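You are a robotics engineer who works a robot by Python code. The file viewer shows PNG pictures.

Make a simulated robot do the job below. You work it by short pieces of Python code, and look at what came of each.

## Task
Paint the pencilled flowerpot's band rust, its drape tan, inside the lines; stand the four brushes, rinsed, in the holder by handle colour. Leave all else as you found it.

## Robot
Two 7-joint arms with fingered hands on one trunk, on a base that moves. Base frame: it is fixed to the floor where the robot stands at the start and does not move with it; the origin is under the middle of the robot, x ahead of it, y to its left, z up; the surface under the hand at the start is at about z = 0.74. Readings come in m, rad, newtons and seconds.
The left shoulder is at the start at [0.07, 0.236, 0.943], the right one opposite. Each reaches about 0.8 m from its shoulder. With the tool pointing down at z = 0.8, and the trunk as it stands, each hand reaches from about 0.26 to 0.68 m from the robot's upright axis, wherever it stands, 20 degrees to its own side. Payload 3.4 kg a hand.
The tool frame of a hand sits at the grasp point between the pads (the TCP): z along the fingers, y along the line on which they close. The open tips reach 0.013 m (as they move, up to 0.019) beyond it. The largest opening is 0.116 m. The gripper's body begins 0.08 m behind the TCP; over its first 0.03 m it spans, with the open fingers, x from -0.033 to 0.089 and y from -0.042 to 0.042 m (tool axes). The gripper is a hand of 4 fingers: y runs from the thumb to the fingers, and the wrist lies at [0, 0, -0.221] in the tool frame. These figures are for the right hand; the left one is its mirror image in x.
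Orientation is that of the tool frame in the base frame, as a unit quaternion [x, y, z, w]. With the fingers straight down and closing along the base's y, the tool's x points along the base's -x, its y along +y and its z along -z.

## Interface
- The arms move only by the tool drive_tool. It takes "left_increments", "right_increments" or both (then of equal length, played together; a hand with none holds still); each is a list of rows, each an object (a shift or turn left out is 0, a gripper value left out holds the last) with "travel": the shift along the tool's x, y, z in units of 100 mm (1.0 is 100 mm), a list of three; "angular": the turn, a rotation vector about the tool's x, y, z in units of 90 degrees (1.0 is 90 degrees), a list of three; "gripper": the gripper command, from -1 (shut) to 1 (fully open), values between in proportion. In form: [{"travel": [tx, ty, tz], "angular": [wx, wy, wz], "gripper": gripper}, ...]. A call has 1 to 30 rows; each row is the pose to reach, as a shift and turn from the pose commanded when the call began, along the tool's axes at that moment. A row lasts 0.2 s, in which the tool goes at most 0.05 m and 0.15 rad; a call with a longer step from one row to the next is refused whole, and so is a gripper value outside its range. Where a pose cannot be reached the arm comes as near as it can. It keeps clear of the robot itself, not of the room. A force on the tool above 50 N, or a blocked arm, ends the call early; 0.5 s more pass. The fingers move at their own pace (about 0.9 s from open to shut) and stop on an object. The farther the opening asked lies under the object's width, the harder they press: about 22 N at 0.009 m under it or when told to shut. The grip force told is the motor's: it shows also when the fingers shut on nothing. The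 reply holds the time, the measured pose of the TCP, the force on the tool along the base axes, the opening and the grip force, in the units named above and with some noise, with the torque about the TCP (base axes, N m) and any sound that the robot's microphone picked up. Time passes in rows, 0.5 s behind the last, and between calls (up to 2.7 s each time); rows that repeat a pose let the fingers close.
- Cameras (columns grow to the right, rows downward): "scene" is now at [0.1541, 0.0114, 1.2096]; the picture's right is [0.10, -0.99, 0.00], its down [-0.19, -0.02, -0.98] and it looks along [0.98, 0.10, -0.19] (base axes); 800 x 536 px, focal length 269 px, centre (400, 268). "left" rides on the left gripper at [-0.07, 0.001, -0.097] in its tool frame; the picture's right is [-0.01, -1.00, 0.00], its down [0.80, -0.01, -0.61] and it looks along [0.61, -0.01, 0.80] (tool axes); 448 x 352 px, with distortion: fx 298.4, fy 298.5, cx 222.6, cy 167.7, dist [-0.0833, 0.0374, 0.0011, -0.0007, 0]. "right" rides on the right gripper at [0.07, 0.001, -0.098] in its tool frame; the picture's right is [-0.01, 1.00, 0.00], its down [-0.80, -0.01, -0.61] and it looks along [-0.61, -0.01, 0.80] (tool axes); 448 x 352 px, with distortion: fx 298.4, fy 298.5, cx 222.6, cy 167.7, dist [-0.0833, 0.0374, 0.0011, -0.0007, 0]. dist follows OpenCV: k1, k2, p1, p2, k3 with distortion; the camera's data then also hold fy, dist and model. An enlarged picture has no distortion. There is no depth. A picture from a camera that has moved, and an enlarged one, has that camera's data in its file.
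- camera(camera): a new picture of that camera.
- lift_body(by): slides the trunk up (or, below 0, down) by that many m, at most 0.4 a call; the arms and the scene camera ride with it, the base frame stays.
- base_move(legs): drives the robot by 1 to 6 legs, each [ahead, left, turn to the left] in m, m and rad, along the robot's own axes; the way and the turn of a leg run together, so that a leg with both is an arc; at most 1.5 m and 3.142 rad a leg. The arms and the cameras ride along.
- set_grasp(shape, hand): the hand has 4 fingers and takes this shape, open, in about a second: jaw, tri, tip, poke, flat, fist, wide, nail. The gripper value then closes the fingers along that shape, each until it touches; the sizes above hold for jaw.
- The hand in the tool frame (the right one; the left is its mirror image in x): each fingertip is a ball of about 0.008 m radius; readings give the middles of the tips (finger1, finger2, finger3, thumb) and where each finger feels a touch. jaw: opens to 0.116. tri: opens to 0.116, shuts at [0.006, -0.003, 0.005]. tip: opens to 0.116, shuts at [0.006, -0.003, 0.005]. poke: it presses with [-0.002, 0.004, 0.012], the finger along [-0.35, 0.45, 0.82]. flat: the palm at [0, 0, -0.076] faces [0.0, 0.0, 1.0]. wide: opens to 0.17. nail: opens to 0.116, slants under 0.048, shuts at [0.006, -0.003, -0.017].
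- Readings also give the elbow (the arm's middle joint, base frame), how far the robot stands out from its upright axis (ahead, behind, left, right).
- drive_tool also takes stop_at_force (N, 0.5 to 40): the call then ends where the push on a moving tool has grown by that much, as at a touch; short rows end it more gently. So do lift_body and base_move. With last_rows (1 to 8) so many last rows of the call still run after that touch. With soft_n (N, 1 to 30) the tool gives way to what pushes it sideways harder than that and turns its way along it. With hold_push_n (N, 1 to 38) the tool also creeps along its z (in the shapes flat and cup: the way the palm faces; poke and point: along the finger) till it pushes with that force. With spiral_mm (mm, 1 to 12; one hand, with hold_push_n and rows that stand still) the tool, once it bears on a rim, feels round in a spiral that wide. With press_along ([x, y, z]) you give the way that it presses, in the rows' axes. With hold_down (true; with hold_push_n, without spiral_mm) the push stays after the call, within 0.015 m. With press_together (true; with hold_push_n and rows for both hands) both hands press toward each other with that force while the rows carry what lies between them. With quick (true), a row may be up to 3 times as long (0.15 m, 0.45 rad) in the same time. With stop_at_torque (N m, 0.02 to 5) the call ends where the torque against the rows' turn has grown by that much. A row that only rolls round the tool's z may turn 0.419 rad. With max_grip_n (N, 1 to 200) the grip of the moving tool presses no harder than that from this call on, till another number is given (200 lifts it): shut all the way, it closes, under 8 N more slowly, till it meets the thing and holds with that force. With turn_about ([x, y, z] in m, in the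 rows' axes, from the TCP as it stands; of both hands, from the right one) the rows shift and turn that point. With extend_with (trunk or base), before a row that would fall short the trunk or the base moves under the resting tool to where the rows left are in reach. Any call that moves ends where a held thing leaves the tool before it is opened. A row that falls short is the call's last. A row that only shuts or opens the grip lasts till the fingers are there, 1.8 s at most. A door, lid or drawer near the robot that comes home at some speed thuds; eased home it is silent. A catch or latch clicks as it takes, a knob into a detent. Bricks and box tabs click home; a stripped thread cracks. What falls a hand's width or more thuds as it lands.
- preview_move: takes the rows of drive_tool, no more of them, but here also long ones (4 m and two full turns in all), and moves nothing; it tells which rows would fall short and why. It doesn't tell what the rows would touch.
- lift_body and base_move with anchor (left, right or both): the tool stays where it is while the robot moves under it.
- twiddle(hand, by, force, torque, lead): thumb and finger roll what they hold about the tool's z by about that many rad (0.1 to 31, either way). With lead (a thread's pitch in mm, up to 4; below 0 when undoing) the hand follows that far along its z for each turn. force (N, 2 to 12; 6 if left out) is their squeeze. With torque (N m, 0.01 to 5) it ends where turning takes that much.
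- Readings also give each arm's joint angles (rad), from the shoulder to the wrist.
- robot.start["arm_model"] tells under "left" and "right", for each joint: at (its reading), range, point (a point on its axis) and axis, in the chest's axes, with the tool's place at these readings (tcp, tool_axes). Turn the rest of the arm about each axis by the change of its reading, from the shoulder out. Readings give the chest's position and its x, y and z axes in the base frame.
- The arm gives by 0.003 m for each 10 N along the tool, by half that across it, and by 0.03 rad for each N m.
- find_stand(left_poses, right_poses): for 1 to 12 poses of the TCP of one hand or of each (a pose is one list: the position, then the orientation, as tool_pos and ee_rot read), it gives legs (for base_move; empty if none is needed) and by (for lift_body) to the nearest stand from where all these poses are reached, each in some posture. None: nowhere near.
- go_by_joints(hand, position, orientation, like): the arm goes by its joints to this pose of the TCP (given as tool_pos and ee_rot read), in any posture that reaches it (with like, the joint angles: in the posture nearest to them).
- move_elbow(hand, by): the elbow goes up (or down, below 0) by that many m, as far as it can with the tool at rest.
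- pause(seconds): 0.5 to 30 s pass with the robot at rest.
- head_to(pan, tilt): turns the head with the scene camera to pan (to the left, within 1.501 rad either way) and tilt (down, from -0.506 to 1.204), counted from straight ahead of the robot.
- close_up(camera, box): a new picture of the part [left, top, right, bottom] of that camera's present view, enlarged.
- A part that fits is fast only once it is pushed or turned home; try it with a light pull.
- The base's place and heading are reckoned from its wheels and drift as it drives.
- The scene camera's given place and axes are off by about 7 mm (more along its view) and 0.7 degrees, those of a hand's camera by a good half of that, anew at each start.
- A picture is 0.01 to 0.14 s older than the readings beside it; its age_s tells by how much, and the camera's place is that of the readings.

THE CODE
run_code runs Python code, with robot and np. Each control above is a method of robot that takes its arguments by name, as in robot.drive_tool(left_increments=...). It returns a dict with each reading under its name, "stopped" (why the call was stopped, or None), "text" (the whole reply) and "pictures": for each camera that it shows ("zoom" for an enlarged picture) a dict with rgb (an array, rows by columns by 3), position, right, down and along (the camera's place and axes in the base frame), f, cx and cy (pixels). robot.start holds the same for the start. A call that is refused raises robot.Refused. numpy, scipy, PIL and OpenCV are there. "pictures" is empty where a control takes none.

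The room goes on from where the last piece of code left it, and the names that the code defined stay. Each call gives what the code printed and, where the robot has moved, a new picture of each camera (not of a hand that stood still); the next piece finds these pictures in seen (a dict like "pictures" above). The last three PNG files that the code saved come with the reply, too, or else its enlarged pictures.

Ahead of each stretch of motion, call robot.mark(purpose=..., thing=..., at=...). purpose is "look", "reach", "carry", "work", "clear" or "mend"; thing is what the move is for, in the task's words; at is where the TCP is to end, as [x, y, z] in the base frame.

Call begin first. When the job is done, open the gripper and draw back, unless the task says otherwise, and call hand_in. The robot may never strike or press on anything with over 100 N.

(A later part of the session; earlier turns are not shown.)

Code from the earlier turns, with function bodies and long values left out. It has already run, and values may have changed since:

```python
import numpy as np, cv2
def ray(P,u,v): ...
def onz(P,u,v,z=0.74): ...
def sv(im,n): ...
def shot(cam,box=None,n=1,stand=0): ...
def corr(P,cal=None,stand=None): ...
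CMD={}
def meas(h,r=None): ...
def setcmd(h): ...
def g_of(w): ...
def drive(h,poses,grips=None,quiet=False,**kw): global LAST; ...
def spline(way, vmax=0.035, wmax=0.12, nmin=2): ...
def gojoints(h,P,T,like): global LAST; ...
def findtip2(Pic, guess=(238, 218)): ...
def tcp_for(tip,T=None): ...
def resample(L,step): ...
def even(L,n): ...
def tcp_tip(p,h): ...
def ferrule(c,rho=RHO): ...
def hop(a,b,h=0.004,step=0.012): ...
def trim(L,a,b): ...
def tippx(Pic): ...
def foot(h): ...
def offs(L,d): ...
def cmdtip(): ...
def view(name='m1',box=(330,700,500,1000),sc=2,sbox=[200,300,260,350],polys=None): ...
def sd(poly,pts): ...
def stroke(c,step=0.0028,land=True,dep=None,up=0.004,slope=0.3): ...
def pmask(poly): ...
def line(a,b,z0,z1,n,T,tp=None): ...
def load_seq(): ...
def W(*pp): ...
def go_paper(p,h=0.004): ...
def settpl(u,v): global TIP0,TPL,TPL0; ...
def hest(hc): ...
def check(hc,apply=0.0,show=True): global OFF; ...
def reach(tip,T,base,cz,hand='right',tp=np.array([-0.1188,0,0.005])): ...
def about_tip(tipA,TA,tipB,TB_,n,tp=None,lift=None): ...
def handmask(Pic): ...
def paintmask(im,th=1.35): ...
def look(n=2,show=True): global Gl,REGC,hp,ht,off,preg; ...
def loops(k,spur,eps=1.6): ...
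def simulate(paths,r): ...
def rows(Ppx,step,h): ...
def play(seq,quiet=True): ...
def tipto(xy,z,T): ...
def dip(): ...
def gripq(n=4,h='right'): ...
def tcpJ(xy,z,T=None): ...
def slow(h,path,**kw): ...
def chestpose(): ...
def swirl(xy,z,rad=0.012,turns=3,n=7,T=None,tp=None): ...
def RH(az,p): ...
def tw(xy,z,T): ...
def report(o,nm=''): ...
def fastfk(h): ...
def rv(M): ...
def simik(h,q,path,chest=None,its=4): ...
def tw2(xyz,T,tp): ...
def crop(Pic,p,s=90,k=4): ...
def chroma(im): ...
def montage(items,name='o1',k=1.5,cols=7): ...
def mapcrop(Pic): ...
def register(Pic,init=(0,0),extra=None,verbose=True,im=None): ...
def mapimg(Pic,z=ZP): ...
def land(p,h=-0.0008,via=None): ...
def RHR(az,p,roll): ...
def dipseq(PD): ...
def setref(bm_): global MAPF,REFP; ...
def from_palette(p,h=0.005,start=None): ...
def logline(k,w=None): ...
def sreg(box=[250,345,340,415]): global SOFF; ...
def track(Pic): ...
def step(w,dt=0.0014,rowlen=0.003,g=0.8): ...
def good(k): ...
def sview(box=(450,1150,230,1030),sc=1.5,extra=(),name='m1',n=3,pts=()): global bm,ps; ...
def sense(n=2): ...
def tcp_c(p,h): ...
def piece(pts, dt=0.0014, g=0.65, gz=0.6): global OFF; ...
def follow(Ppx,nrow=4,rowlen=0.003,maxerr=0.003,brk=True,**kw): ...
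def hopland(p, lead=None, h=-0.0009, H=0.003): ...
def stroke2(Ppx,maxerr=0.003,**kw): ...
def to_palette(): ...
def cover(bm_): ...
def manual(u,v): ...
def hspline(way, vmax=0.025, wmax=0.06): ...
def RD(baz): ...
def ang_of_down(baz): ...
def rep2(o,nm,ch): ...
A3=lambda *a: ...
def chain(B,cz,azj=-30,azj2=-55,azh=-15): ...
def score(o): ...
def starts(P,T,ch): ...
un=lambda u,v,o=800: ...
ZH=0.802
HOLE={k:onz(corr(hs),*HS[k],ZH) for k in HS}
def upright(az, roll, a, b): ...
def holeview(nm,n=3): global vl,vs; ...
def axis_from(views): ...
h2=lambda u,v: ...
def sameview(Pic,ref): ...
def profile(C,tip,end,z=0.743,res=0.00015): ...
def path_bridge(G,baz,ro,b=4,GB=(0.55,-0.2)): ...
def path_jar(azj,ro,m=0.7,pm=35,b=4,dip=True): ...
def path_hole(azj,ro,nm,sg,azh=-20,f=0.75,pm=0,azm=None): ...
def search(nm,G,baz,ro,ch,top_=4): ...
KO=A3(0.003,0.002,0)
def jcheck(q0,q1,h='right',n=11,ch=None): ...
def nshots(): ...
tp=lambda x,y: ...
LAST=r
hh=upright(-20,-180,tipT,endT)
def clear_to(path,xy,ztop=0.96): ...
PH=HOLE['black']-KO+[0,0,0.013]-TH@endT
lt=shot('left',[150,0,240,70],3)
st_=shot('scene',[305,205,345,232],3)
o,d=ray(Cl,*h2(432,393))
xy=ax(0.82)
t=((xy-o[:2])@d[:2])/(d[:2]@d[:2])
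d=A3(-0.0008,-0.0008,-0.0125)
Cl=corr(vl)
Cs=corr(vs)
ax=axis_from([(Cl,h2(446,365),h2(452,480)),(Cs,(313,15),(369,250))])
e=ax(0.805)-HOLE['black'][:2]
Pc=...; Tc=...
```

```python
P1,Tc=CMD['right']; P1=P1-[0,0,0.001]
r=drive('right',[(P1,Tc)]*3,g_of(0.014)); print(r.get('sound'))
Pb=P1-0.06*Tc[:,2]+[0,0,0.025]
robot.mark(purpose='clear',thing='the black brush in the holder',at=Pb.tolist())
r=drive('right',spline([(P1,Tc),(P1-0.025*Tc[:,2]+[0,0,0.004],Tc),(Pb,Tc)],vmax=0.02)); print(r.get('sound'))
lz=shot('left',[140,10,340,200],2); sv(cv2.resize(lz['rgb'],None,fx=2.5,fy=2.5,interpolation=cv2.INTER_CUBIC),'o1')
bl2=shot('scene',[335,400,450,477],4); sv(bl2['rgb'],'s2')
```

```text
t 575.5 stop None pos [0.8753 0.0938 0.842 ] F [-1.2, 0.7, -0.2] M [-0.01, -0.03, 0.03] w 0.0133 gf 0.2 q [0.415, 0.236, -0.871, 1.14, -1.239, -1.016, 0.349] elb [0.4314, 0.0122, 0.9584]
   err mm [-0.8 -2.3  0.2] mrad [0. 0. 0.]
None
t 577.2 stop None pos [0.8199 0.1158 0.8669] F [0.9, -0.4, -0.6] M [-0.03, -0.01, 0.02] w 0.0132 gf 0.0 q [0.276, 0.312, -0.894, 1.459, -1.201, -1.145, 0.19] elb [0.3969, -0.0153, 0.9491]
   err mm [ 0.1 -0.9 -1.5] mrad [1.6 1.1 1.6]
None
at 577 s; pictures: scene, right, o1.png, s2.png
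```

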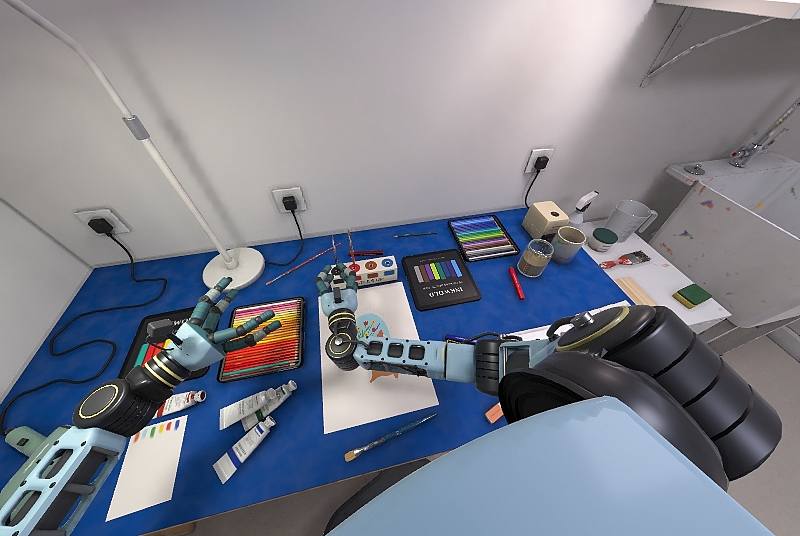

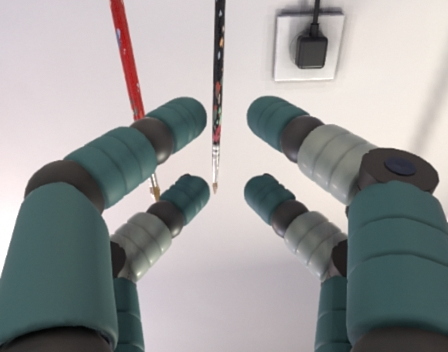

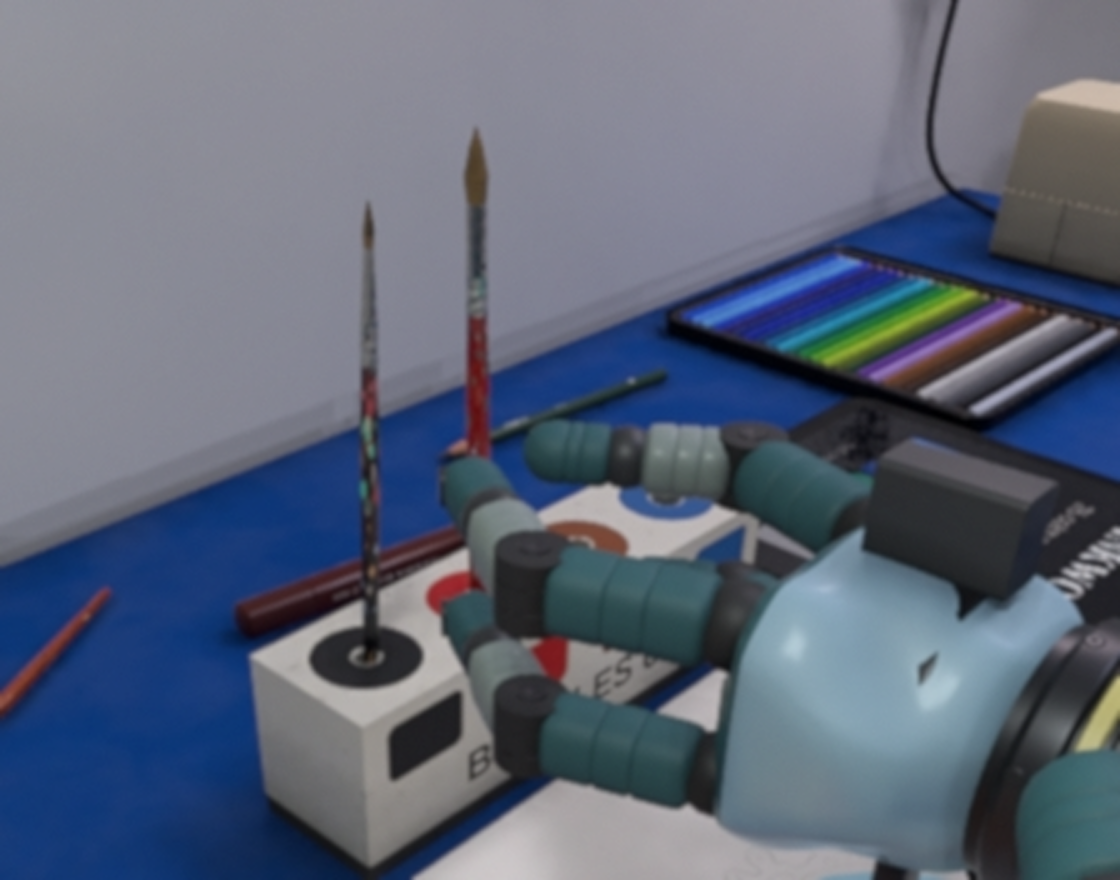

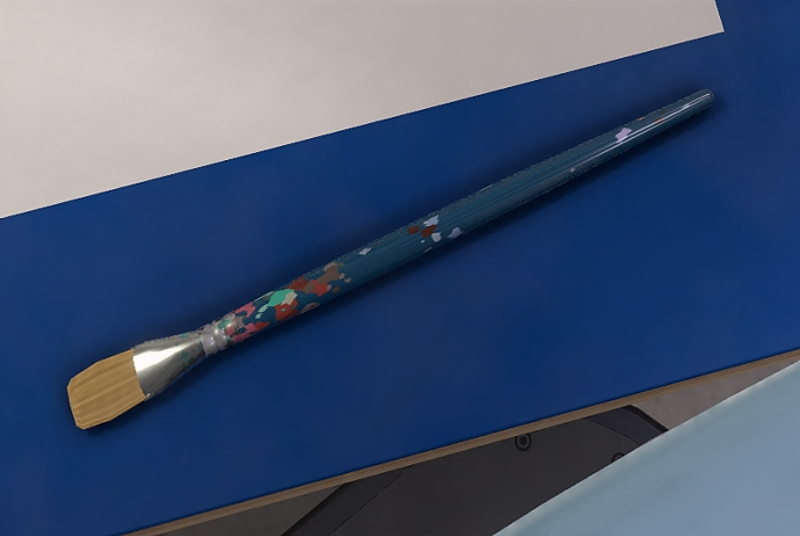

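```python
Cb=corr(bl2); BT=onz(Cb,72,407,0.743); BE=onz(Cb,714,95,0.7425); bazB=np.degrees(np.arctan2(*(BT-BE)[1::-1])); print(BT.round(4),BE.round(4),bazB,np.linalg.norm(BT-BE))
GBl=BT+(BE-BT)/np.linalg.norm(BE-BT)*0.104-KO; ch=chestpose(); q0=LAST['right_joint angles']; Pc,Tc=CMD['right']; h0=hh
res=[]
for dz in (0.04,0.06):
  ch2=(ch[0]+[0,0,dz],ch[1]); a=(bazB-180,90,-180); HB=np.r_[GBl[:2],0.772]
  for mid in ((-40,45,-180),(-30,60,-180),(-50,35,-180),(-60,45,-180),(-20,45,-180),(-70,30,-180)):
    p=hspline([(Pc+[0,0,dz],h0),(A3(0.64,0.15,0.90),mid),(HB+[0.02,0,0.035],(a[0]+6,84,-180)),(HB,a),(HB-[0,0,0.035],a)],vmax=0.045,wmax=0.14); o=simik('right',q0,p,ch2,its=3); s0=score(o)
    if s0<0: print(dz,mid,'bad',round(s0,2)); continue
    o1=simik('right',o[-1][0],path_bridge(GBl[:2],bazB,-180),ch2,its=3); s1=score(o1)
    for azj in (-25,-35,-45):
      for m,pm_ in ((0.7,35),(0.3,35),(0.9,45)):
        o2=simik('right',o1[-1][0],path_jar(azj,-180,m,pm_),ch2,its=3); s2=score(o2)
        if s2<0: continue
        o3=simik('right',o2[-1][0],path_hole(azj,-180,'blue',1),ch2,its=3); s3=score(o3)
        res.append((min(s0,s1,s2,s3),dz,mid,azj,m,pm_,np.round([s0,s1,s2,s3],2),o[-1][0].round(2),o1[-1][0].round(2),o2[-1][0].round(2),o3[-1][0].round(2)))
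res.sort(key=lambda x:-x[0])
for x in res[:10]: print(*x[1:])
```

```text
[0.4701 0.2861 0.743 ] [0.4282 0.0799 0.7425] 78.51070850362947 0.21039654624833143
0.04 (-40, 45, -180) bad -0.05
0.04 (-30, 60, -180) bad -0.27
0.04 (-50, 35, -180) bad -0.08
0.04 (-60, 45, -180) bad -0.21
0.04 (-20, 45, -180) bad -0.06
0.04 (-70, 30, -180) bad -0.37
0.06 (-70, 30, -180) bad -0.14
0.06 (-40, 45, -180) -35 0.9 45 [0.05 0.07 0.07 0.13] [-0.67 -0.18 -0.33  2.01 -0.34 -1.41  0.42] [-0.36  0.83  0.12  1.56  0.85 -1.29 -1.74] [-0.79  0.77  0.56  1.41  1.16  0.43 -1.66] [ 0.07  0.21 -0.25  1.12  1.16  0.63  0.75]
0.06 (-30, 60, -180) -45 0.9 45 [ 0.03  0.14  0.28 -0.11] [-0.64 -0.11 -0.37  2.01 -0.3  -1.43  0.48] [-0.37  0.88  0.07  1.56  0.9  -1.25 -1.7 ] [-0.38  0.35  0.84  1.5   0.23  0.07 -1.3 ] [ 0.07  0.18 -0.2   1.12  1.09  0.6   0.77]
0.06 (-20, 45, -180) -45 0.9 45 [ 0.07  0.13  0.28 -0.11] [-0.65 -0.12 -0.36  2.01 -0.31 -1.43  0.47] [-0.37  0.88  0.08  1.56  0.9  -1.25 -1.7 ] [-0.38  0.35  0.84  1.5   0.24  0.07 -1.31] [ 0.07  0.18 -0.2   1.12  1.1   0.6   0.77]
0.06 (-40, 45, -180) -45 0.9 45 [ 0.05  0.07  0.28 -0.13] [-0.67 -0.18 -0.33  2.01 -0.34 -1.41  0.42] [-0.36  0.83  0.12  1.56  0.85 -1.29 -1.74] [-0.38  0.35  0.83  1.5   0.3   0.07 -1.36] [ 0.07  0.18 -0.21  1.12  1.11  0.61  0.77]
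0.06 (-50, 35, -180) -45 0.9 45 [ 0.02  0.03  0.28 -0.13] [-0.68 -0.21 -0.31  2.01 -0.36 -1.4   0.39] [-0.35  0.8   0.14  1.56  0.83 -1.31 -1.75] [-0.38  0.35  0.83  1.5   0.34  0.07 -1.4 ] [ 0.07  0.19 -0.21  1.12  1.11  0.61  0.77]
0.06 (-60, 45, -180) -45 0.9 45 [ 0.01  0.03  0.28 -0.13] [-0.68 -0.21 -0.31  2.01 -0.36 -1.4   0.38] [-0.35  0.8   0.14  1.56  0.83 -1.31 -1.75] [-0.38  0.35  0.83  1.5   0.34  0.07 -1.4 ] [ 0.07  0.19 -0.21  1.12  1.11  0.61  0.77]
0.06 (-30, 60, -180) -45 0.7 35 [ 0.03  0.14  0.31 -0.2 ] [-0.64 -0.11 -0.37  2.01 -0.3  -1.43  0.48] [-0.37  0.88  0.07  1.56  0.9  -1.25 -1.7 ] [-0.41  0.37  0.81  1.5   0.7   0.09 -1.72] [ 0.07  0.2  -0.23  1.12  1.14  0.62  0.76]
0.06 (-40, 45, -180) -45 0.7 35 [ 0.05  0.07  0.31 -0.85] [-0.67 -0.18 -0.33  2.01 -0.34 -1.41  0.42] [-0.36  0.83  0.12  1.56  0.85 -1.29 -1.74] [-0.42  0.38  0.8   1.5   0.78  0.1  -1.79] [ 0.22 -0.37  0.74  1.13  2.39 -0.5  -1.34]
0.06 (-50, 35, -180) -45 0.7 35 [ 0.02  0.03  0.31 -0.85] [-0.68 -0.21 -0.31  2.01 -0.36 -1.4   0.39] [-0.35  0.8   0.14  1.56  0.83 -1.31 -1.75] [-0.42  0.39  0.8   1.5   0.82  0.1  -1.83] [ 0.22 -0.37  0.74  1.13  2.39 -0.5  -1.34]
0.06 (-60, 45, -180) -45 0.7 35 [ 0.01  0.03  0.31 -0.85] [-0.68 -0.21 -0.31  2.01 -0.36 -1.4   0.38] [-0.35  0.8   0.14  1.56  0.83 -1.31 -1.75] [-0.42  0.39  0.8   1.5   0.82  0.1  -1.83] [ 0.22 -0.37  0.74  1.13  2.39 -0.5  -1.34]
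at 577 s; pictures: none, as the robot has not moved
```

```python
dz=0.05; ch2=(ch[0]+[0,0,dz],ch[1]); a=(bazB-180,90,-180); TBl=RHR(*a); HB=np.r_[GBl[:2],0.79]; S_=[(sw,q) for sw,q in starts(HB,TBl,ch2) if q[5]<0]; res=[]
for sw,q in S_:
    o=simik('right',q,[(HB-[0,0,z],TBl) for z in (0.02,0.04,0.055)],ch2); o1=simik('right',o[-1][0],path_bridge(GBl[:2],bazB,-180),ch2,its=3); s1=score(o1); best=None
    for azj in (-25,-35,-45):
      for m,pm_ in ((0.7,35),(0.3,35),(0.9,45)):
        o2=simik('right',o1[-1][0],path_jar(azj,-180,m,pm_),ch2,its=3); s2=score(o2)
        if s2<0: continue
        o3=simik('right',o2[-1][0],path_hole(azj,-180,'blue',1),ch2,its=3); s3=score(o3); x=(min(s1,s2,s3),sw,q,azj,m,pm_,np.round([s1,s2,s3],2),o1[-1][0].round(2),o2[-1][0].round(2),o3[-1][0].round(2))
        if best is None or x[0]>best[0]: best=x
    if best: print(*best[1:])
for sw in (30,45): print(sw); jcheck(np.array(q0),dict(S_)[sw],ch=ch2)
```

```text
0 [-0.41  0.34 -0.67  2.23 -0.   -1.7   0.94] -35 0.7 35 [0.35 0.1  0.4 ] [-0.31  1.26 -0.31  1.59  1.2  -0.98 -1.51] [ 0.27  1.66 -1.5   1.44  2.15  1.17 -1.58] [ 0.51  0.65 -1.31  1.18  2.08  1.14  0.75]
15 [-0.22  0.52 -0.84  2.23  0.16 -1.69  1.17] -35 0.7 35 [0.31 0.23 0.4 ] [-0.08  1.37 -0.65  1.59  1.3  -0.87 -1.46] [ 0.11  1.67 -1.36  1.44  2.17  1.18 -1.57] [ 0.43  0.63 -1.18  1.18  2.01  1.1   0.72]
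45 [ 0.32  0.75 -1.36  2.23  0.46 -1.55  1.59] -25 0.7 35 [0.27 0.23 0.4 ] [ 0.58  1.44 -1.41  1.59  1.39 -0.76 -1.43] [ 0.72  1.64 -1.97  1.3   1.88  1.15 -1.38] [ 0.74  0.66 -1.71  1.18  2.31  1.28  0.85]
30
0.0 [0.818 0.115 0.918] cam [0.72 0.15 0.83] low 0.832 wrist [0.61 0.19 0.92] elb [ 0.39 -0.01  1.  ]
0.1 [0.799 0.111 0.897] cam [0.7  0.17 0.83] low 0.826 wrist [0.6  0.19 0.93] elb [ 0.39 -0.02  1.  ]
0.2 [0.777 0.11  0.874] cam [0.68 0.19 0.82] low 0.817 wrist [0.58 0.19 0.94] elb [ 0.38 -0.03  1.  ]
0.3 [0.751 0.114 0.852] cam [0.66 0.21 0.83] low 0.788 wrist [0.57 0.19 0.94] elb [ 0.37 -0.04  1.  ]
0.4 [0.72 0.12 0.83] cam [0.63 0.22 0.83] low 0.765 wrist [0.55 0.19 0.95] elb [ 0.36 -0.05  1.  ]
0.5 [0.685 0.13  0.811] cam [0.61 0.24 0.84] low 0.748 wrist [0.53 0.19 0.96] elb [ 0.36 -0.05  1.  ]
0.6 [0.644 0.141 0.796] cam [0.58 0.25 0.85] low 0.739 wrist [0.52 0.19 0.97] elb [ 0.35 -0.06  1.01]
0.7 [0.6   0.153 0.785] cam [0.55 0.26 0.86] low 0.738 wrist [0.5  0.19 0.98] elb [ 0.34 -0.07  1.01]
0.8 [0.552 0.165 0.781] cam [0.52 0.26 0.87] low 0.745 wrist [0.48 0.19 0.99] elb [ 0.34 -0.08  1.01]
0.9 [0.5   0.176 0.783] cam [0.49 0.27 0.88] low 0.760 wrist [0.46 0.19 1.  ] elb [ 0.33 -0.09  1.02]
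1.0 [0.447 0.184 0.791] cam [0.46 0.27 0.89] low 0.781 wrist [0.45 0.18 1.01] elb [ 0.32 -0.1   1.02]
45
0.0 [0.818 0.115 0.918] cam [0.72 0.15 0.83] low 0.832 wrist [0.61 0.19 0.92] elb [ 0.39 -0.01  1.  ]
0.1 [0.805 0.119 0.903] cam [0.71 0.18 0.83] low 0.831 wrist [0.6  0.19 0.93] elb [ 0.39 -0.02  1.  ]
0.2 [0.788 0.125 0.885] cam [0.69 0.2  0.83] low 0.825 wrist [0.59 0.2  0.94] elb [ 0.39 -0.03  1.  ]
0.3 [0.765 0.134 0.865] cam [0.67 0.22 0.84] low 0.798 wrist [0.57 0.2  0.95] elb [ 0.39 -0.04  1.01]
0.4 [0.737 0.145 0.844] cam [0.64 0.24 0.84] low 0.776 wrist [0.56 0.2  0.96] elb [ 0.39 -0.05  1.01]
0.5 [0.703 0.155 0.825] cam [0.62 0.25 0.85] low 0.759 wrist [0.54 0.2  0.97] elb [ 0.39 -0.06  1.02]
0.6 [0.662 0.166 0.808] cam [0.59 0.26 0.86] low 0.748 wrist [0.52 0.2  0.98] elb [ 0.39 -0.07  1.02]
0.7 [0.615 0.174 0.794] cam [0.56 0.27 0.87] low 0.745 wrist [0.5  0.19 0.98] elb [ 0.39 -0.08  1.03]
0.8 [0.562 0.18  0.786] cam [0.53 0.27 0.88] low 0.750 wrist [0.48 0.19 0.99] elb [ 0.38 -0.09  1.03]
0.9 [0.506 0.183 0.785] cam [0.5  0.27 0.88] low 0.761 wrist [0.47 0.19 1.  ] elb [ 0.38 -0.1   1.04]
1.0 [0.447 0.181 0.791] cam [0.46 0.27 0.89] low 0.781 wrist [0.45 0.18 1.01] elb [ 0.38 -0.11  1.04]
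at 577 s; pictures: none, as the robot has not moved
```

```python
H1=np.r_[GBl[0]+0.035,GBl[1],0.83]; S_=dict((sw,q) for sw,q in starts(H1,TBl,ch2) if q[5]<0); print(S_.keys()); qh=S_[15]
HB=np.r_[GBl[:2],0.772]; p=spline([(H1,TBl),(HB+[0.008,0,0.022],TBl),(HB,TBl)],vmax=0.025); o=simik('right',qh,p,ch2); rep2(o,'down',ch2)
jcheck(np.array(q0),qh,ch=ch2,n=7)
```

```text
dict_keys([0, 15, 30, 45, 60, 75, 90, 105, 120])
down           n  5 step 0.07 margin 0.18(j6) q4 2.17..2.27 err 0.0000 elbz 0.99 end [-0.27  0.48 -0.8   2.17  0.11 -1.64  1.1 ] [ 0.26 -0.06  1.  ]
0.0 [0.818 0.115 0.918] cam [0.72 0.15 0.83] low 0.832 wrist [0.61 0.19 0.92] elb [ 0.39 -0.01  1.  ]
0.2 [0.78  0.102 0.885] cam [0.69 0.18 0.83] low 0.828 wrist [0.59 0.2  0.94] elb [ 0.38 -0.02  0.99]
0.3 [0.734 0.102 0.851] cam [0.65 0.21 0.83] low 0.790 wrist [0.57 0.2  0.96] elb [ 0.36 -0.02  0.99]
0.5 [0.678 0.115 0.824] cam [0.61 0.23 0.85] low 0.765 wrist [0.54 0.2  0.98] elb [ 0.34 -0.03  0.99]
0.7 [0.615 0.136 0.81 ] cam [0.58 0.25 0.87] low 0.762 wrist [0.52 0.2  1.  ] elb [ 0.32 -0.03  0.99]
0.8 [0.548 0.161 0.811] cam [0.54 0.26 0.9 ] low 0.781 wrist [0.5  0.19 1.03] elb [ 0.3  -0.04  0.99]
1.0 [0.478 0.184 0.829] cam [0.5  0.27 0.93] low 0.818 wrist [0.48 0.18 1.05] elb [ 0.28 -0.04  0.99]
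at 577 s; pictures: none, as the robot has not moved
```

```python
robot.mark(purpose='reach',thing='the blue brush',at=[float(GBl[0]),float(GBl[1]),0.735])
r=robot.lift_body(by=0.05); LAST=r; setcmd('left'); print(r['chest position'],r['stopped'])
r=gojoints('right',H1,TBl,qh)
r=robot.set_grasp(shape='nail',hand='right'); LAST=r
r=drive('right',p,g_of(0.02),max_grip_n=5); print(r['right_fingertips'])
b1=shot('right',[150,170,310,296],2); b2=shot('right',[150,0,310,126],2)
sv(cv2.resize(np.hstack([b1['rgb'],b2['rgb']]),None,fx=2,fy=2,interpolation=cv2.INTER_CUBIC),'o1')
```

```text
[0.2381, 0.2888, 1.2507] None
t 580.3 stop None pos [0.4815 0.1823 0.8295] F [0.3, 0.5, -1.0] M [0.07, -0.03, 0.0] w 0.0133 gf 0.0 q [-0.178, 0.417, -0.728, 2.279, 0.188, -1.855, 1.061] elb [0.2806, -0.0413, 0.9927]
   err mm [ 0.1  0.1 -0.5] mrad [ 1.5  1.3 -4.9]
t 582.7 stop None pos [0.445  0.1831 0.771 ] F [-0.5, 0.7, -0.5] M [0.04, 0.0, 0.0] w 0.0265 gf 0.1 q [-0.29, 0.464, -0.787, 2.168, 0.105, -1.635, 1.093] elb [0.2501, -0.0525, 1.0018]
   err mm [-1.4  0.9 -1. ] mrad [ 3.1  2.5 -4.9]
[[0.0188, 0.022, -0.0171], [-0.0194, 0.0215, -0.0171], [-0.0191, -0.0227, -0.0168], [0.0195, -0.022, -0.0168]]
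at 583 s; pictures: scene, right, left, o1.png
```

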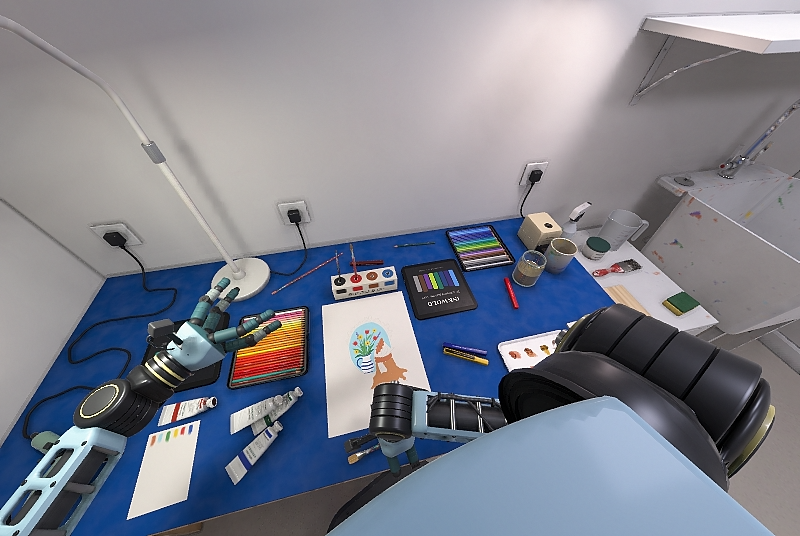

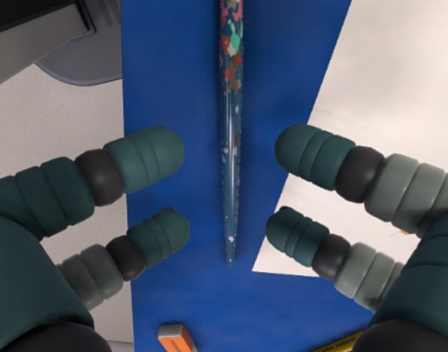

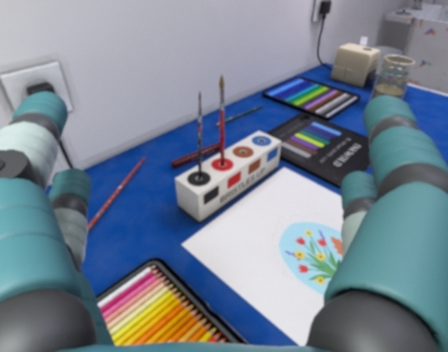

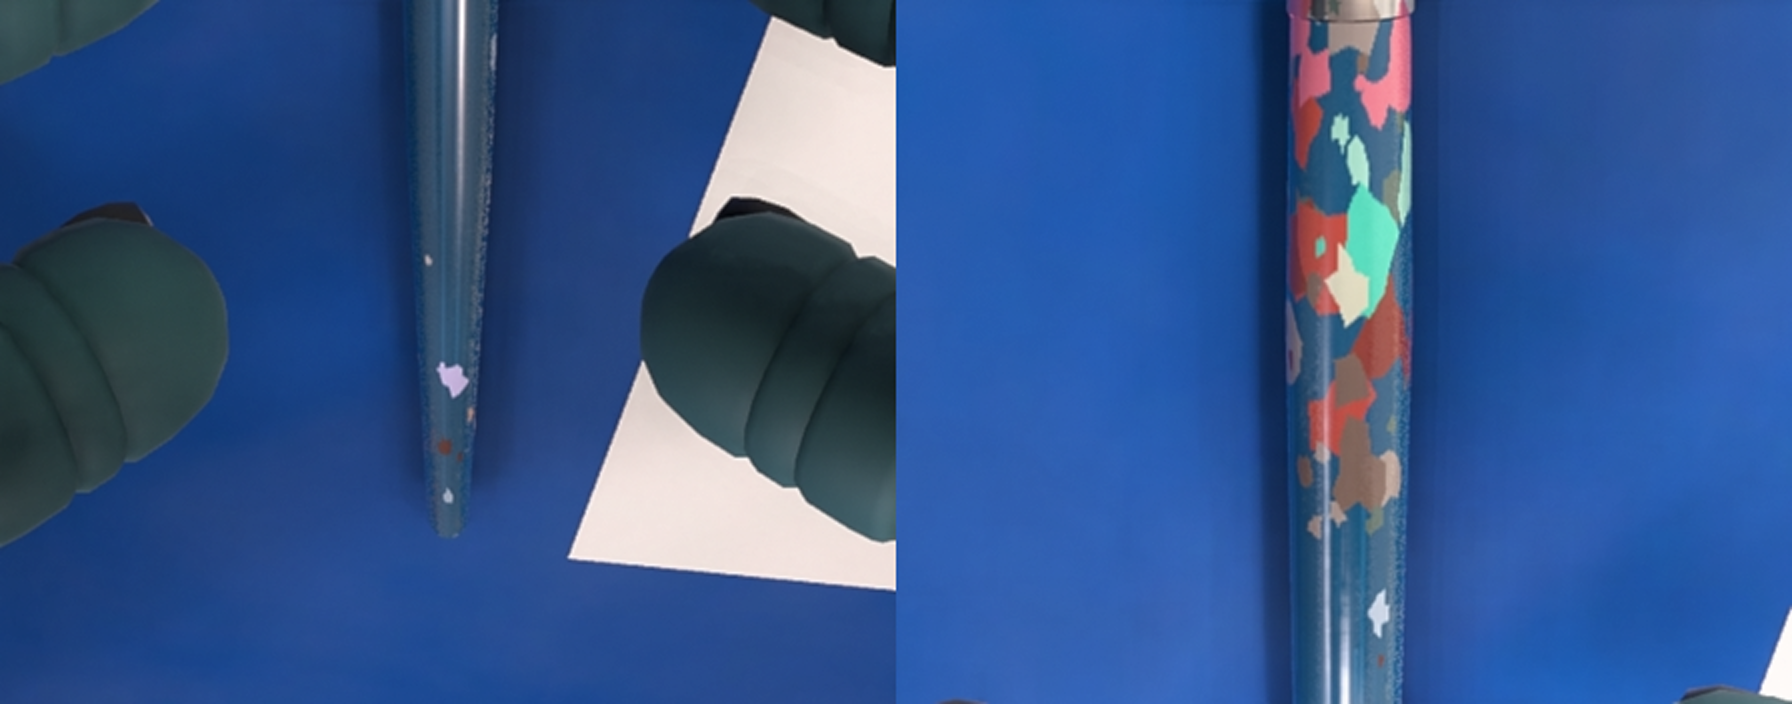

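```python
P,T=meas('right')
pts=[onz(corr(b1),*h2(448,530),0.744),onz(corr(b1),*h2(451,20),0.744),onz(corr(b2),*h2(1348-896,690),0.744),onz(corr(b2),*h2(1350-896,30),0.744)]
L=np.array([T.T@(x-P) for x in pts]); print(L.round(4)); cf=np.polyfit(L[:,0],L[:,1],1); print(cf, np.degrees(cf[0]))
Pc,Tc=CMD['right']; tgt=Pc+T[:,1]*cf[1]; tgt[2]=0.7365
r=drive('right',[(np.r_[Pc[:2]+(tgt-Pc)[:2]*min(1,s_*1.6),Pc[2]+(tgt-Pc)[2]*s_],Tc) for s_ in (0.1,0.35,0.62,0.85,0.96,1)])
N0=nshots(); Pc,Tc=CMD['right']
r=drive('right',[(Pc,Tc)]*9,[None]*6+[-1]*3,hold_push_n=3,max_grip_n=5); print(r['right_fingertips'],r.get('right_touch'),r.get('right_mean force'))
N1=nshots(); sv(np.vstack([np.hstack([g['rgb'] for g in N]) for N in (N0,N1)]),'o1')
```

```text
[[-0.1086  0.0042  0.0267]
 [-0.027   0.0038  0.0269]
 [ 0.0026  0.0037  0.027 ]
 [ 0.0525  0.0033  0.0271]]
[-0.00533296  0.00362695] -0.30555596364164417
t 584.6 stop None pos [0.4494 0.1825 0.7358] F [0.4, -0.7, 0.6] M [-0.01, 0.0, -0.03] w 0.0197 gf 0.1 q [-0.283, 0.449, -0.789, 2.04, 0.098, -1.524, 1.079] elb [0.2507, -0.0476, 1.0017]
   err mm [-0.5  1.1 -0.7] mrad [ 3.1  2.5 -4.9]
t 587.1 stop None pos [0.4489 0.1826 0.7315] F [0.5, 0.4, 1.9] M [0.03, 0.03, -0.04] w 0.004 gf 4.7 q [-0.283, 0.447, -0.791, 2.026, 0.098, -1.51, 1.077] elb [0.2507, -0.0476, 1.0017]
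   err mm [-1.   1.2 -5. ] mrad [ 3.1  2.5 -4.9]
[[0.0194, 0.0101, -0.0172], [-0.0188, 0.0096, -0.0176], [-0.0194, -0.0093, -0.0181], [0.0188, -0.0101, -0.0184]] [[0.0183, 0.0048, -0.0152], [-0.0186, 0.0042, -0.0154], [-0.0176, -0.0038, -0.0154], [0.0198, -0.0043, -0.0149]] [0.07, 0.04, 1.22]
at 587 s; pictures: scene, right, left, o1.png
```

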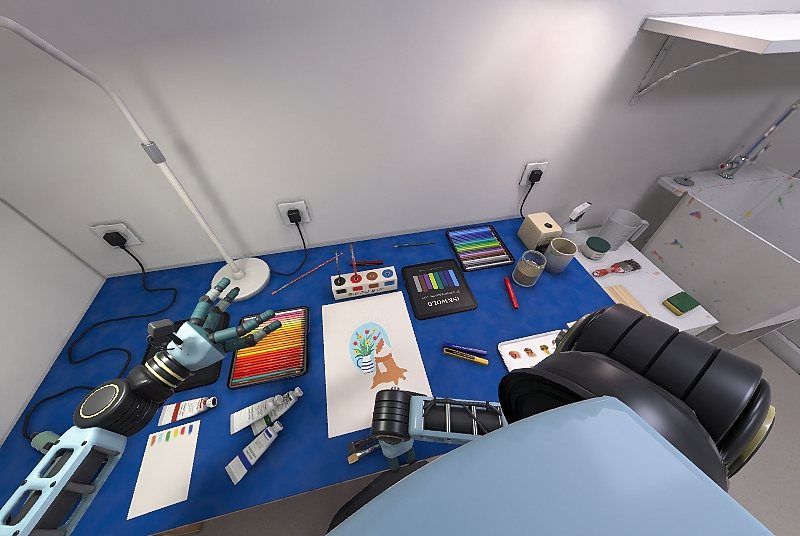

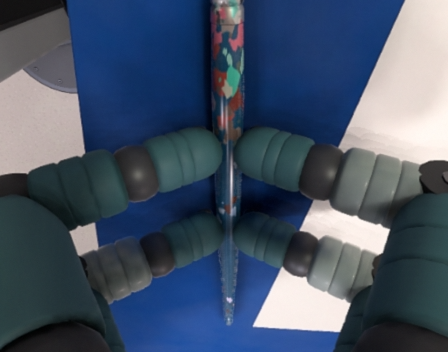

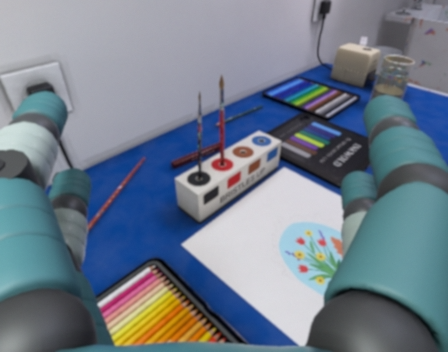

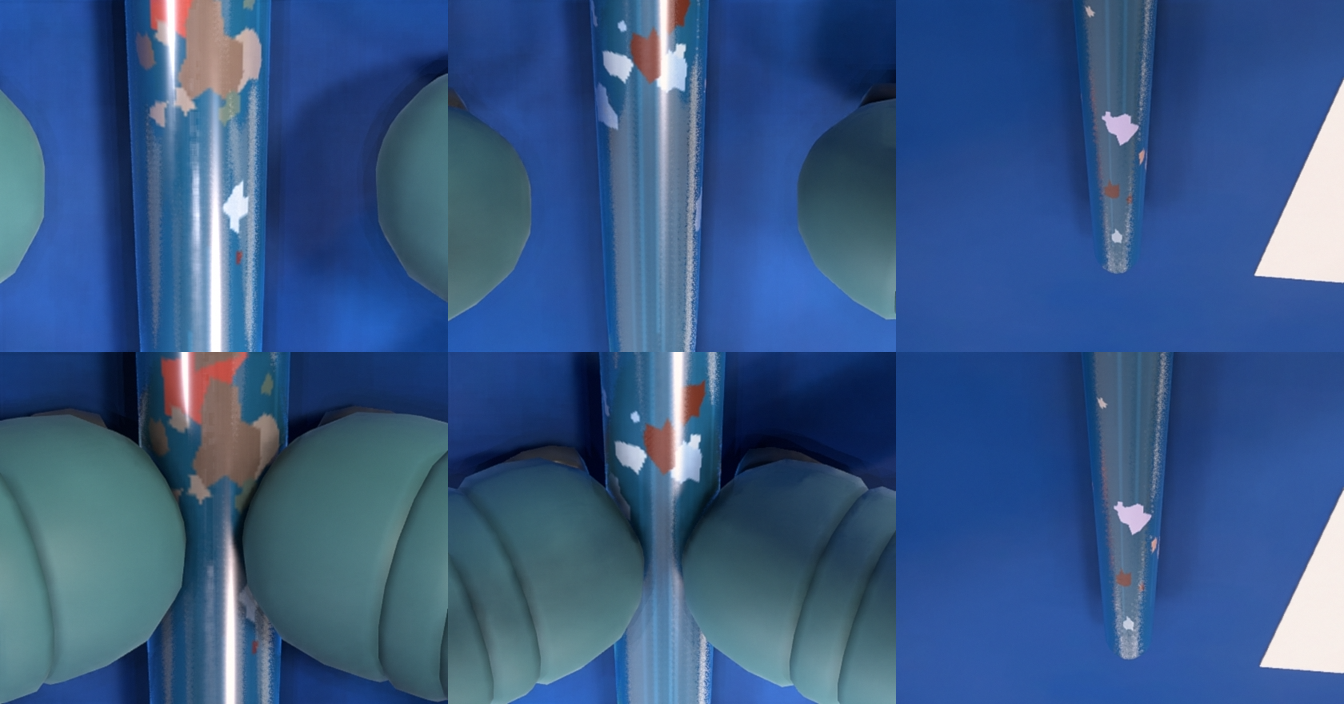

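```python
Pc,Tc=CMD['right']; Tc=TBl
robot.mark(purpose='carry',thing='blue brush onto the rim and tin, to take it in the fingers',at=[0.54,-0.207,0.743])
r=drive('right',[(Pc+[0,0,z],Tc) for z in (0.002,0.007,0.013,0.018,0.021)]); print(r['right_fingertips'],r.get('right_touch'))
N2=nshots(); sv(np.vstack([np.hstack([g['rgb'] for g in N]) for N in (N1,N2)]),'o1')
```

```text
t 588.4 stop stopped in row 5 (right hand): the held thing left the tool; the commanded pose is now the measured one pos [0.4483 0.1823 0.7415] F [0.3, -0.5, -0.2] M [0.04, -0.04, 0.04] w 0.0003 gf 5.4 q [-0.286, 0.452, -0.794, 2.065, 0.087, -1.541, 1.077] elb [0.2503, -0.0516, 1.0054]
   err mm [ -0.6  -0.3 -11. ] mrad [-3.1 -2.5  5.1]
[[0.0194, 0.007, -0.0196], [-0.0184, 0.0064, -0.0183], [-0.0188, -0.0071, -0.0193], [0.0184, -0.0069, -0.0182]] None
at 588 s; pictures: scene, right, left, o1.png
```

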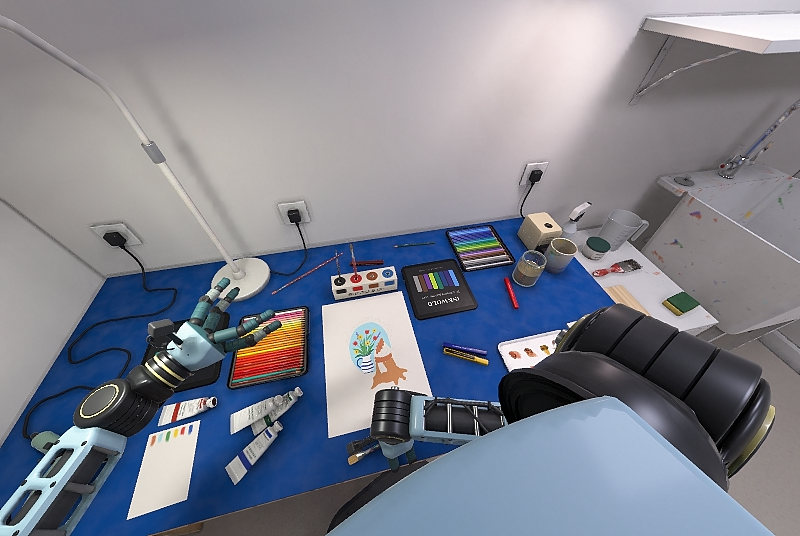

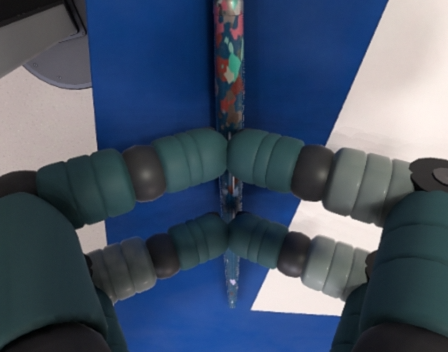

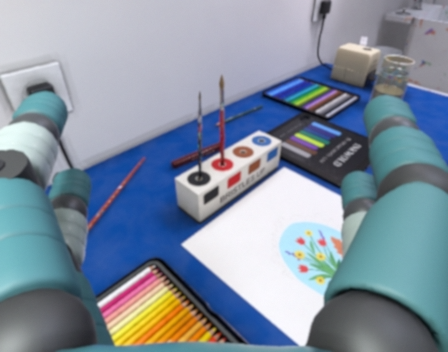

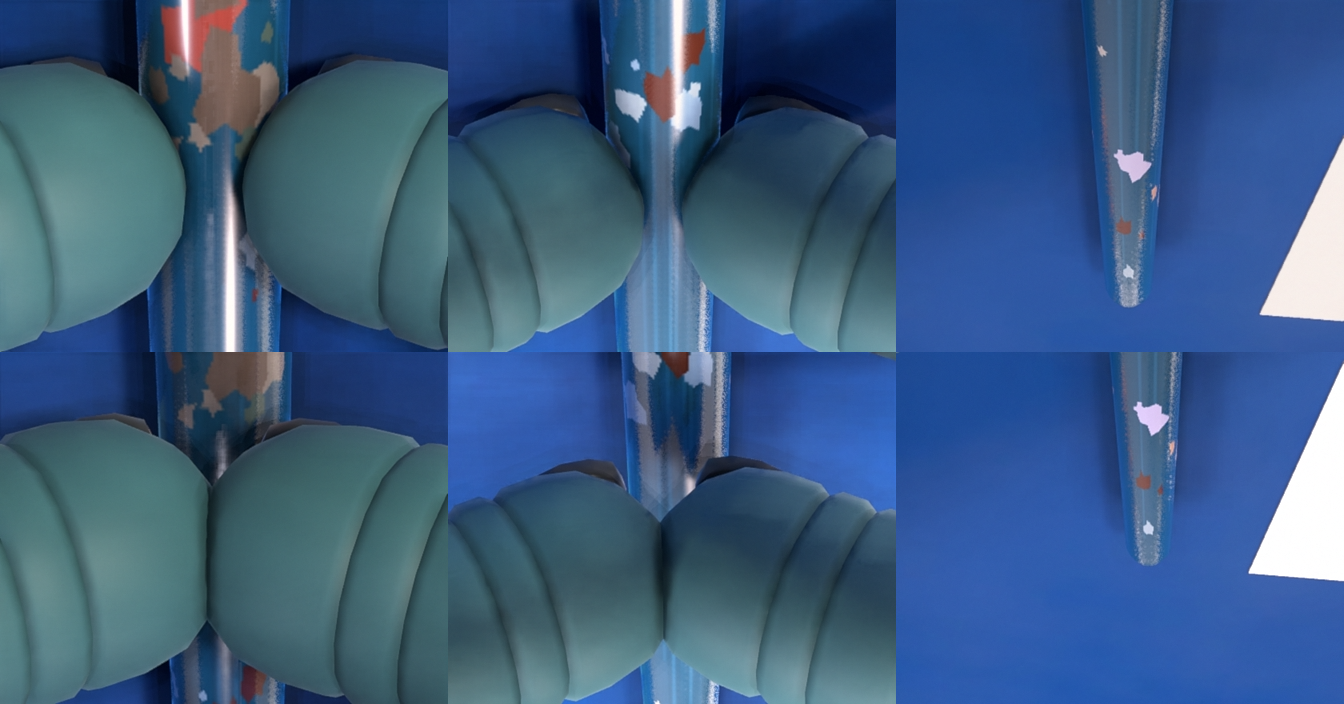

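```python
robot.mark(purpose='mend',thing='the blue brush',at=[0.449,0.183,0.7345])
Pc,Tc=CMD['right']; P1=Pc+Tc[:,1]*0.0012; P1[2]=0.7343; g=g_of(0.016)
r=drive('right',[(Pc,Tc),(Pc+(P1-Pc)*0.1,Tc),(Pc+(P1-Pc)*0.5,Tc),(Pc+(P1-Pc)*0.87,Tc),(P1,Tc),(P1,Tc)],g); print(r['right_fingertips'],r.get('right_touch'))
N0=nshots(); sv(np.hstack([g['rgb'] for g in N0]),'o1')
```

```text
t 590.3 stop None pos [0.4491 0.1819 0.7361] F [0.1, 0.3, 0.1] M [0.01, -0.04, -0.04] w 0.0163 gf 0.0 q [-0.283, 0.447, -0.794, 2.039, 0.087, -1.524, 1.073] elb [0.2501, -0.0482, 0.9983]
   err mm [-0.4 -0.2  1.8] mrad [0. 0. 0.]
[[0.0181, 0.0161, -0.018], [-0.0194, 0.0156, -0.0169], [-0.0192, -0.0162, -0.0187], [0.0189, -0.0152, -0.0178]] None
at 590 s; pictures: scene, right, o1.png
```

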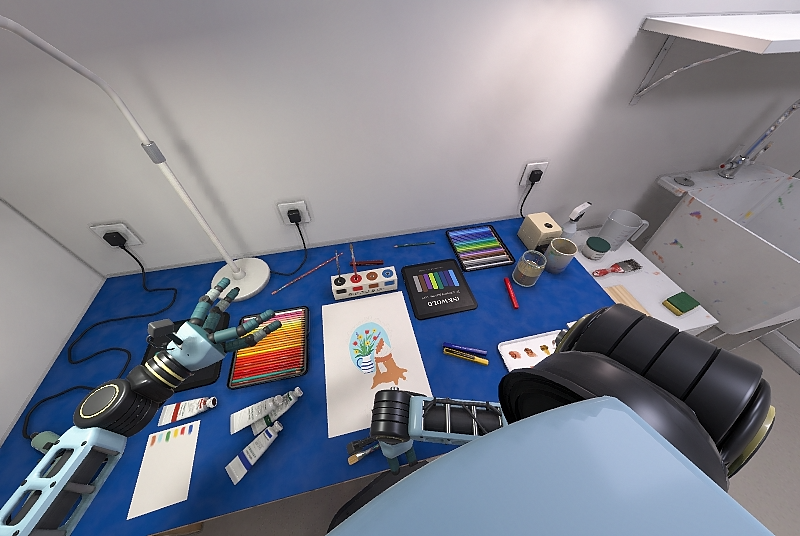

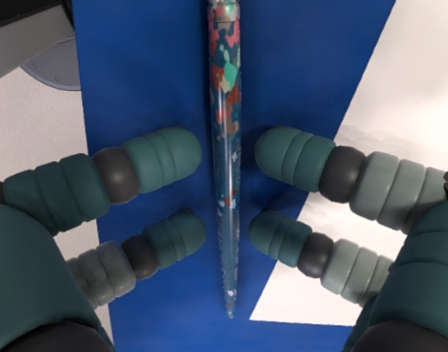

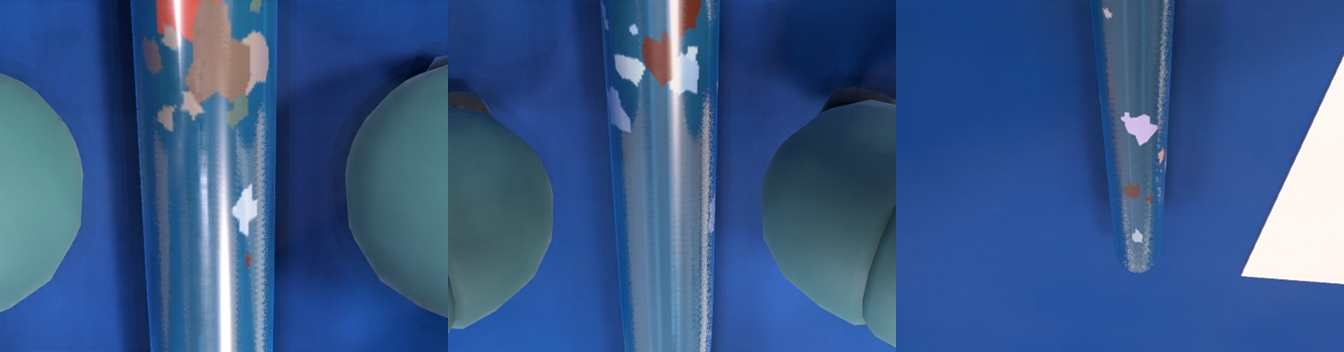

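```python
Pc,Tc=CMD['right']; P1=Pc-[0,0,0.0017]
r=drive('right',[(P1,Tc)]*5,[None,None,-1,-1,-1],max_grip_n=5); print(r['right_fingertips'],r.get('right_touch'))
N2=nshots(); sv(np.vstack([np.hstack([g['rgb'] for g in N]) for N in (N1,N2)]),'o1')
```

```text
t 592.3 stop None pos [0.4503 0.1826 0.733 ] F [0.1, -0.4, 2.6] M [-0.01, 0.0, -0.02] w 0.0024 gf 5.1 q [-0.279, 0.443, -0.794, 2.032, 0.087, -1.517, 1.072] elb [0.2531, -0.0453, 0.9988]
   err mm [0.8 0.5 0.4] mrad [0. 0. 0.]
[[0.0188, 0.0088, -0.0197], [-0.019, 0.0079, -0.0185], [-0.0187, -0.0074, -0.0178], [0.0185, -0.0079, -0.0177]] [[0.0187, 0.0037, -0.0137], [-0.017, 0.0032, -0.0135], [-0.0185, -0.0035, -0.0134], [0.0184, -0.0026, -0.0146]]
at 592 s; pictures: scene, right, o1.png
```

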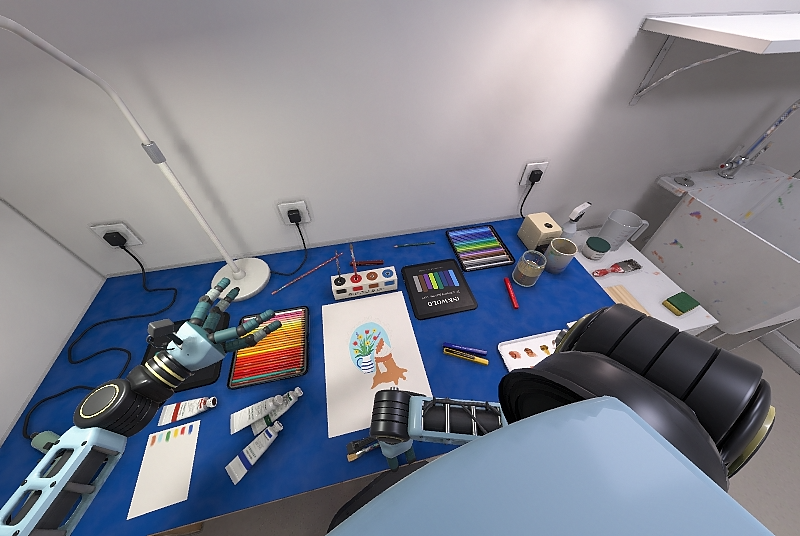

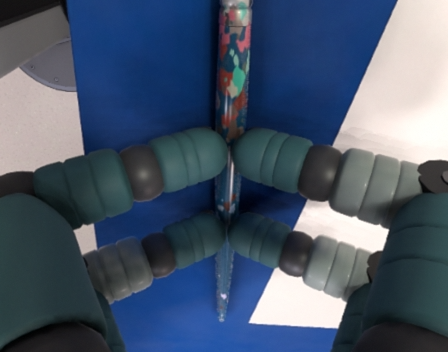

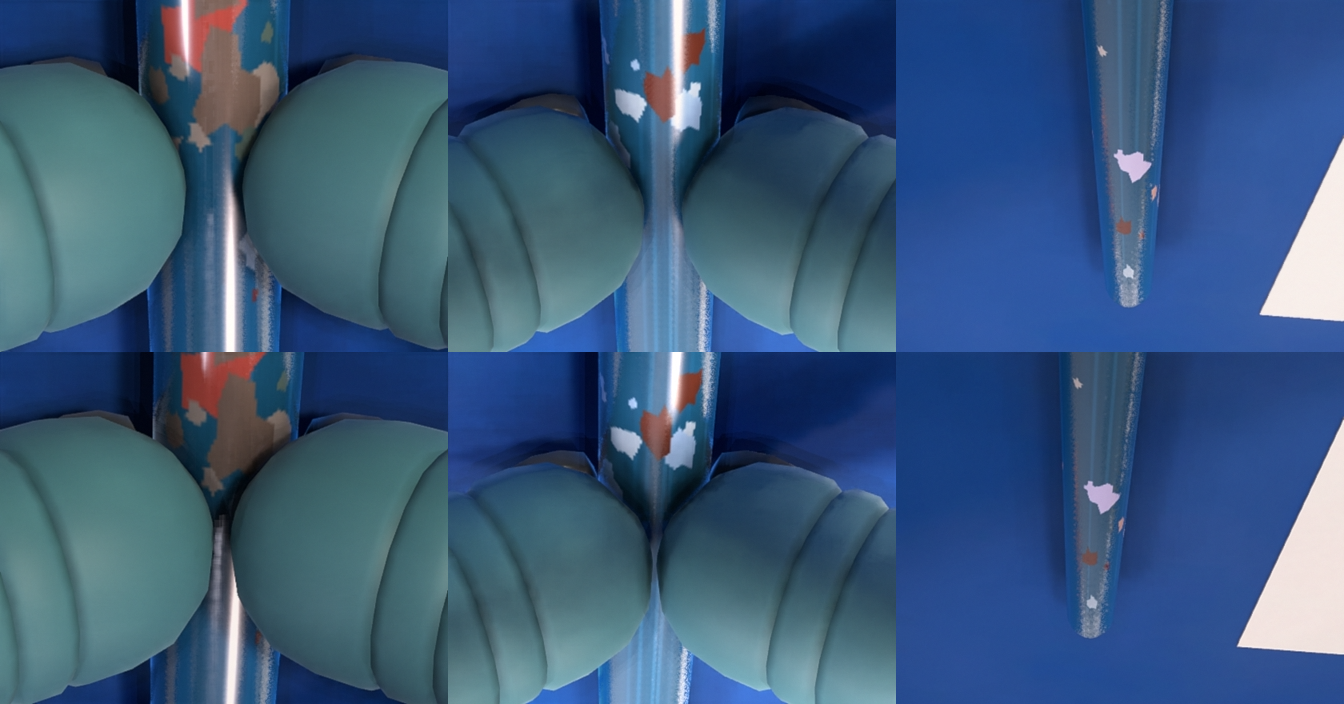

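```python
Pc,Tc=CMD['right']
r=drive('right',[(Pc+[0,0,z],Tc) for z in (0.0003,0.0006,0.0009,0.0009)]); print(r['right_fingertips'],r.get('right_touch'),r.get('right_mean force'))
N3=nshots(); sv(np.vstack([np.hstack([g['rgb'] for g in N]) for N in (N2,N3)]),'o1')
```

```text
t 593.2 stop None pos [0.4505 0.1823 0.7334] F [-0.1, 0.3, 2.0] M [-0.02, 0.0, 0.02] w 0.0022 gf 4.8 q [-0.279, 0.445, -0.792, 2.033, 0.089, -1.518, 1.072] elb [0.2531, -0.0453, 0.9988]
   err mm [ 1.   0.2 -0.1] mrad [0. 0. 0.]
[[0.0188, 0.0088, -0.0197], [-0.019, 0.0079, -0.0185], [-0.0187, -0.0074, -0.0178], [0.0185, -0.0079, -0.0177]] [[0.0198, 0.0042, -0.0133], [-0.0168, 0.0031, -0.0132], [-0.0199, -0.0041, -0.013], [0.0183, -0.0016, -0.0137]] None
at 593 s; pictures: scene, o1.png
```

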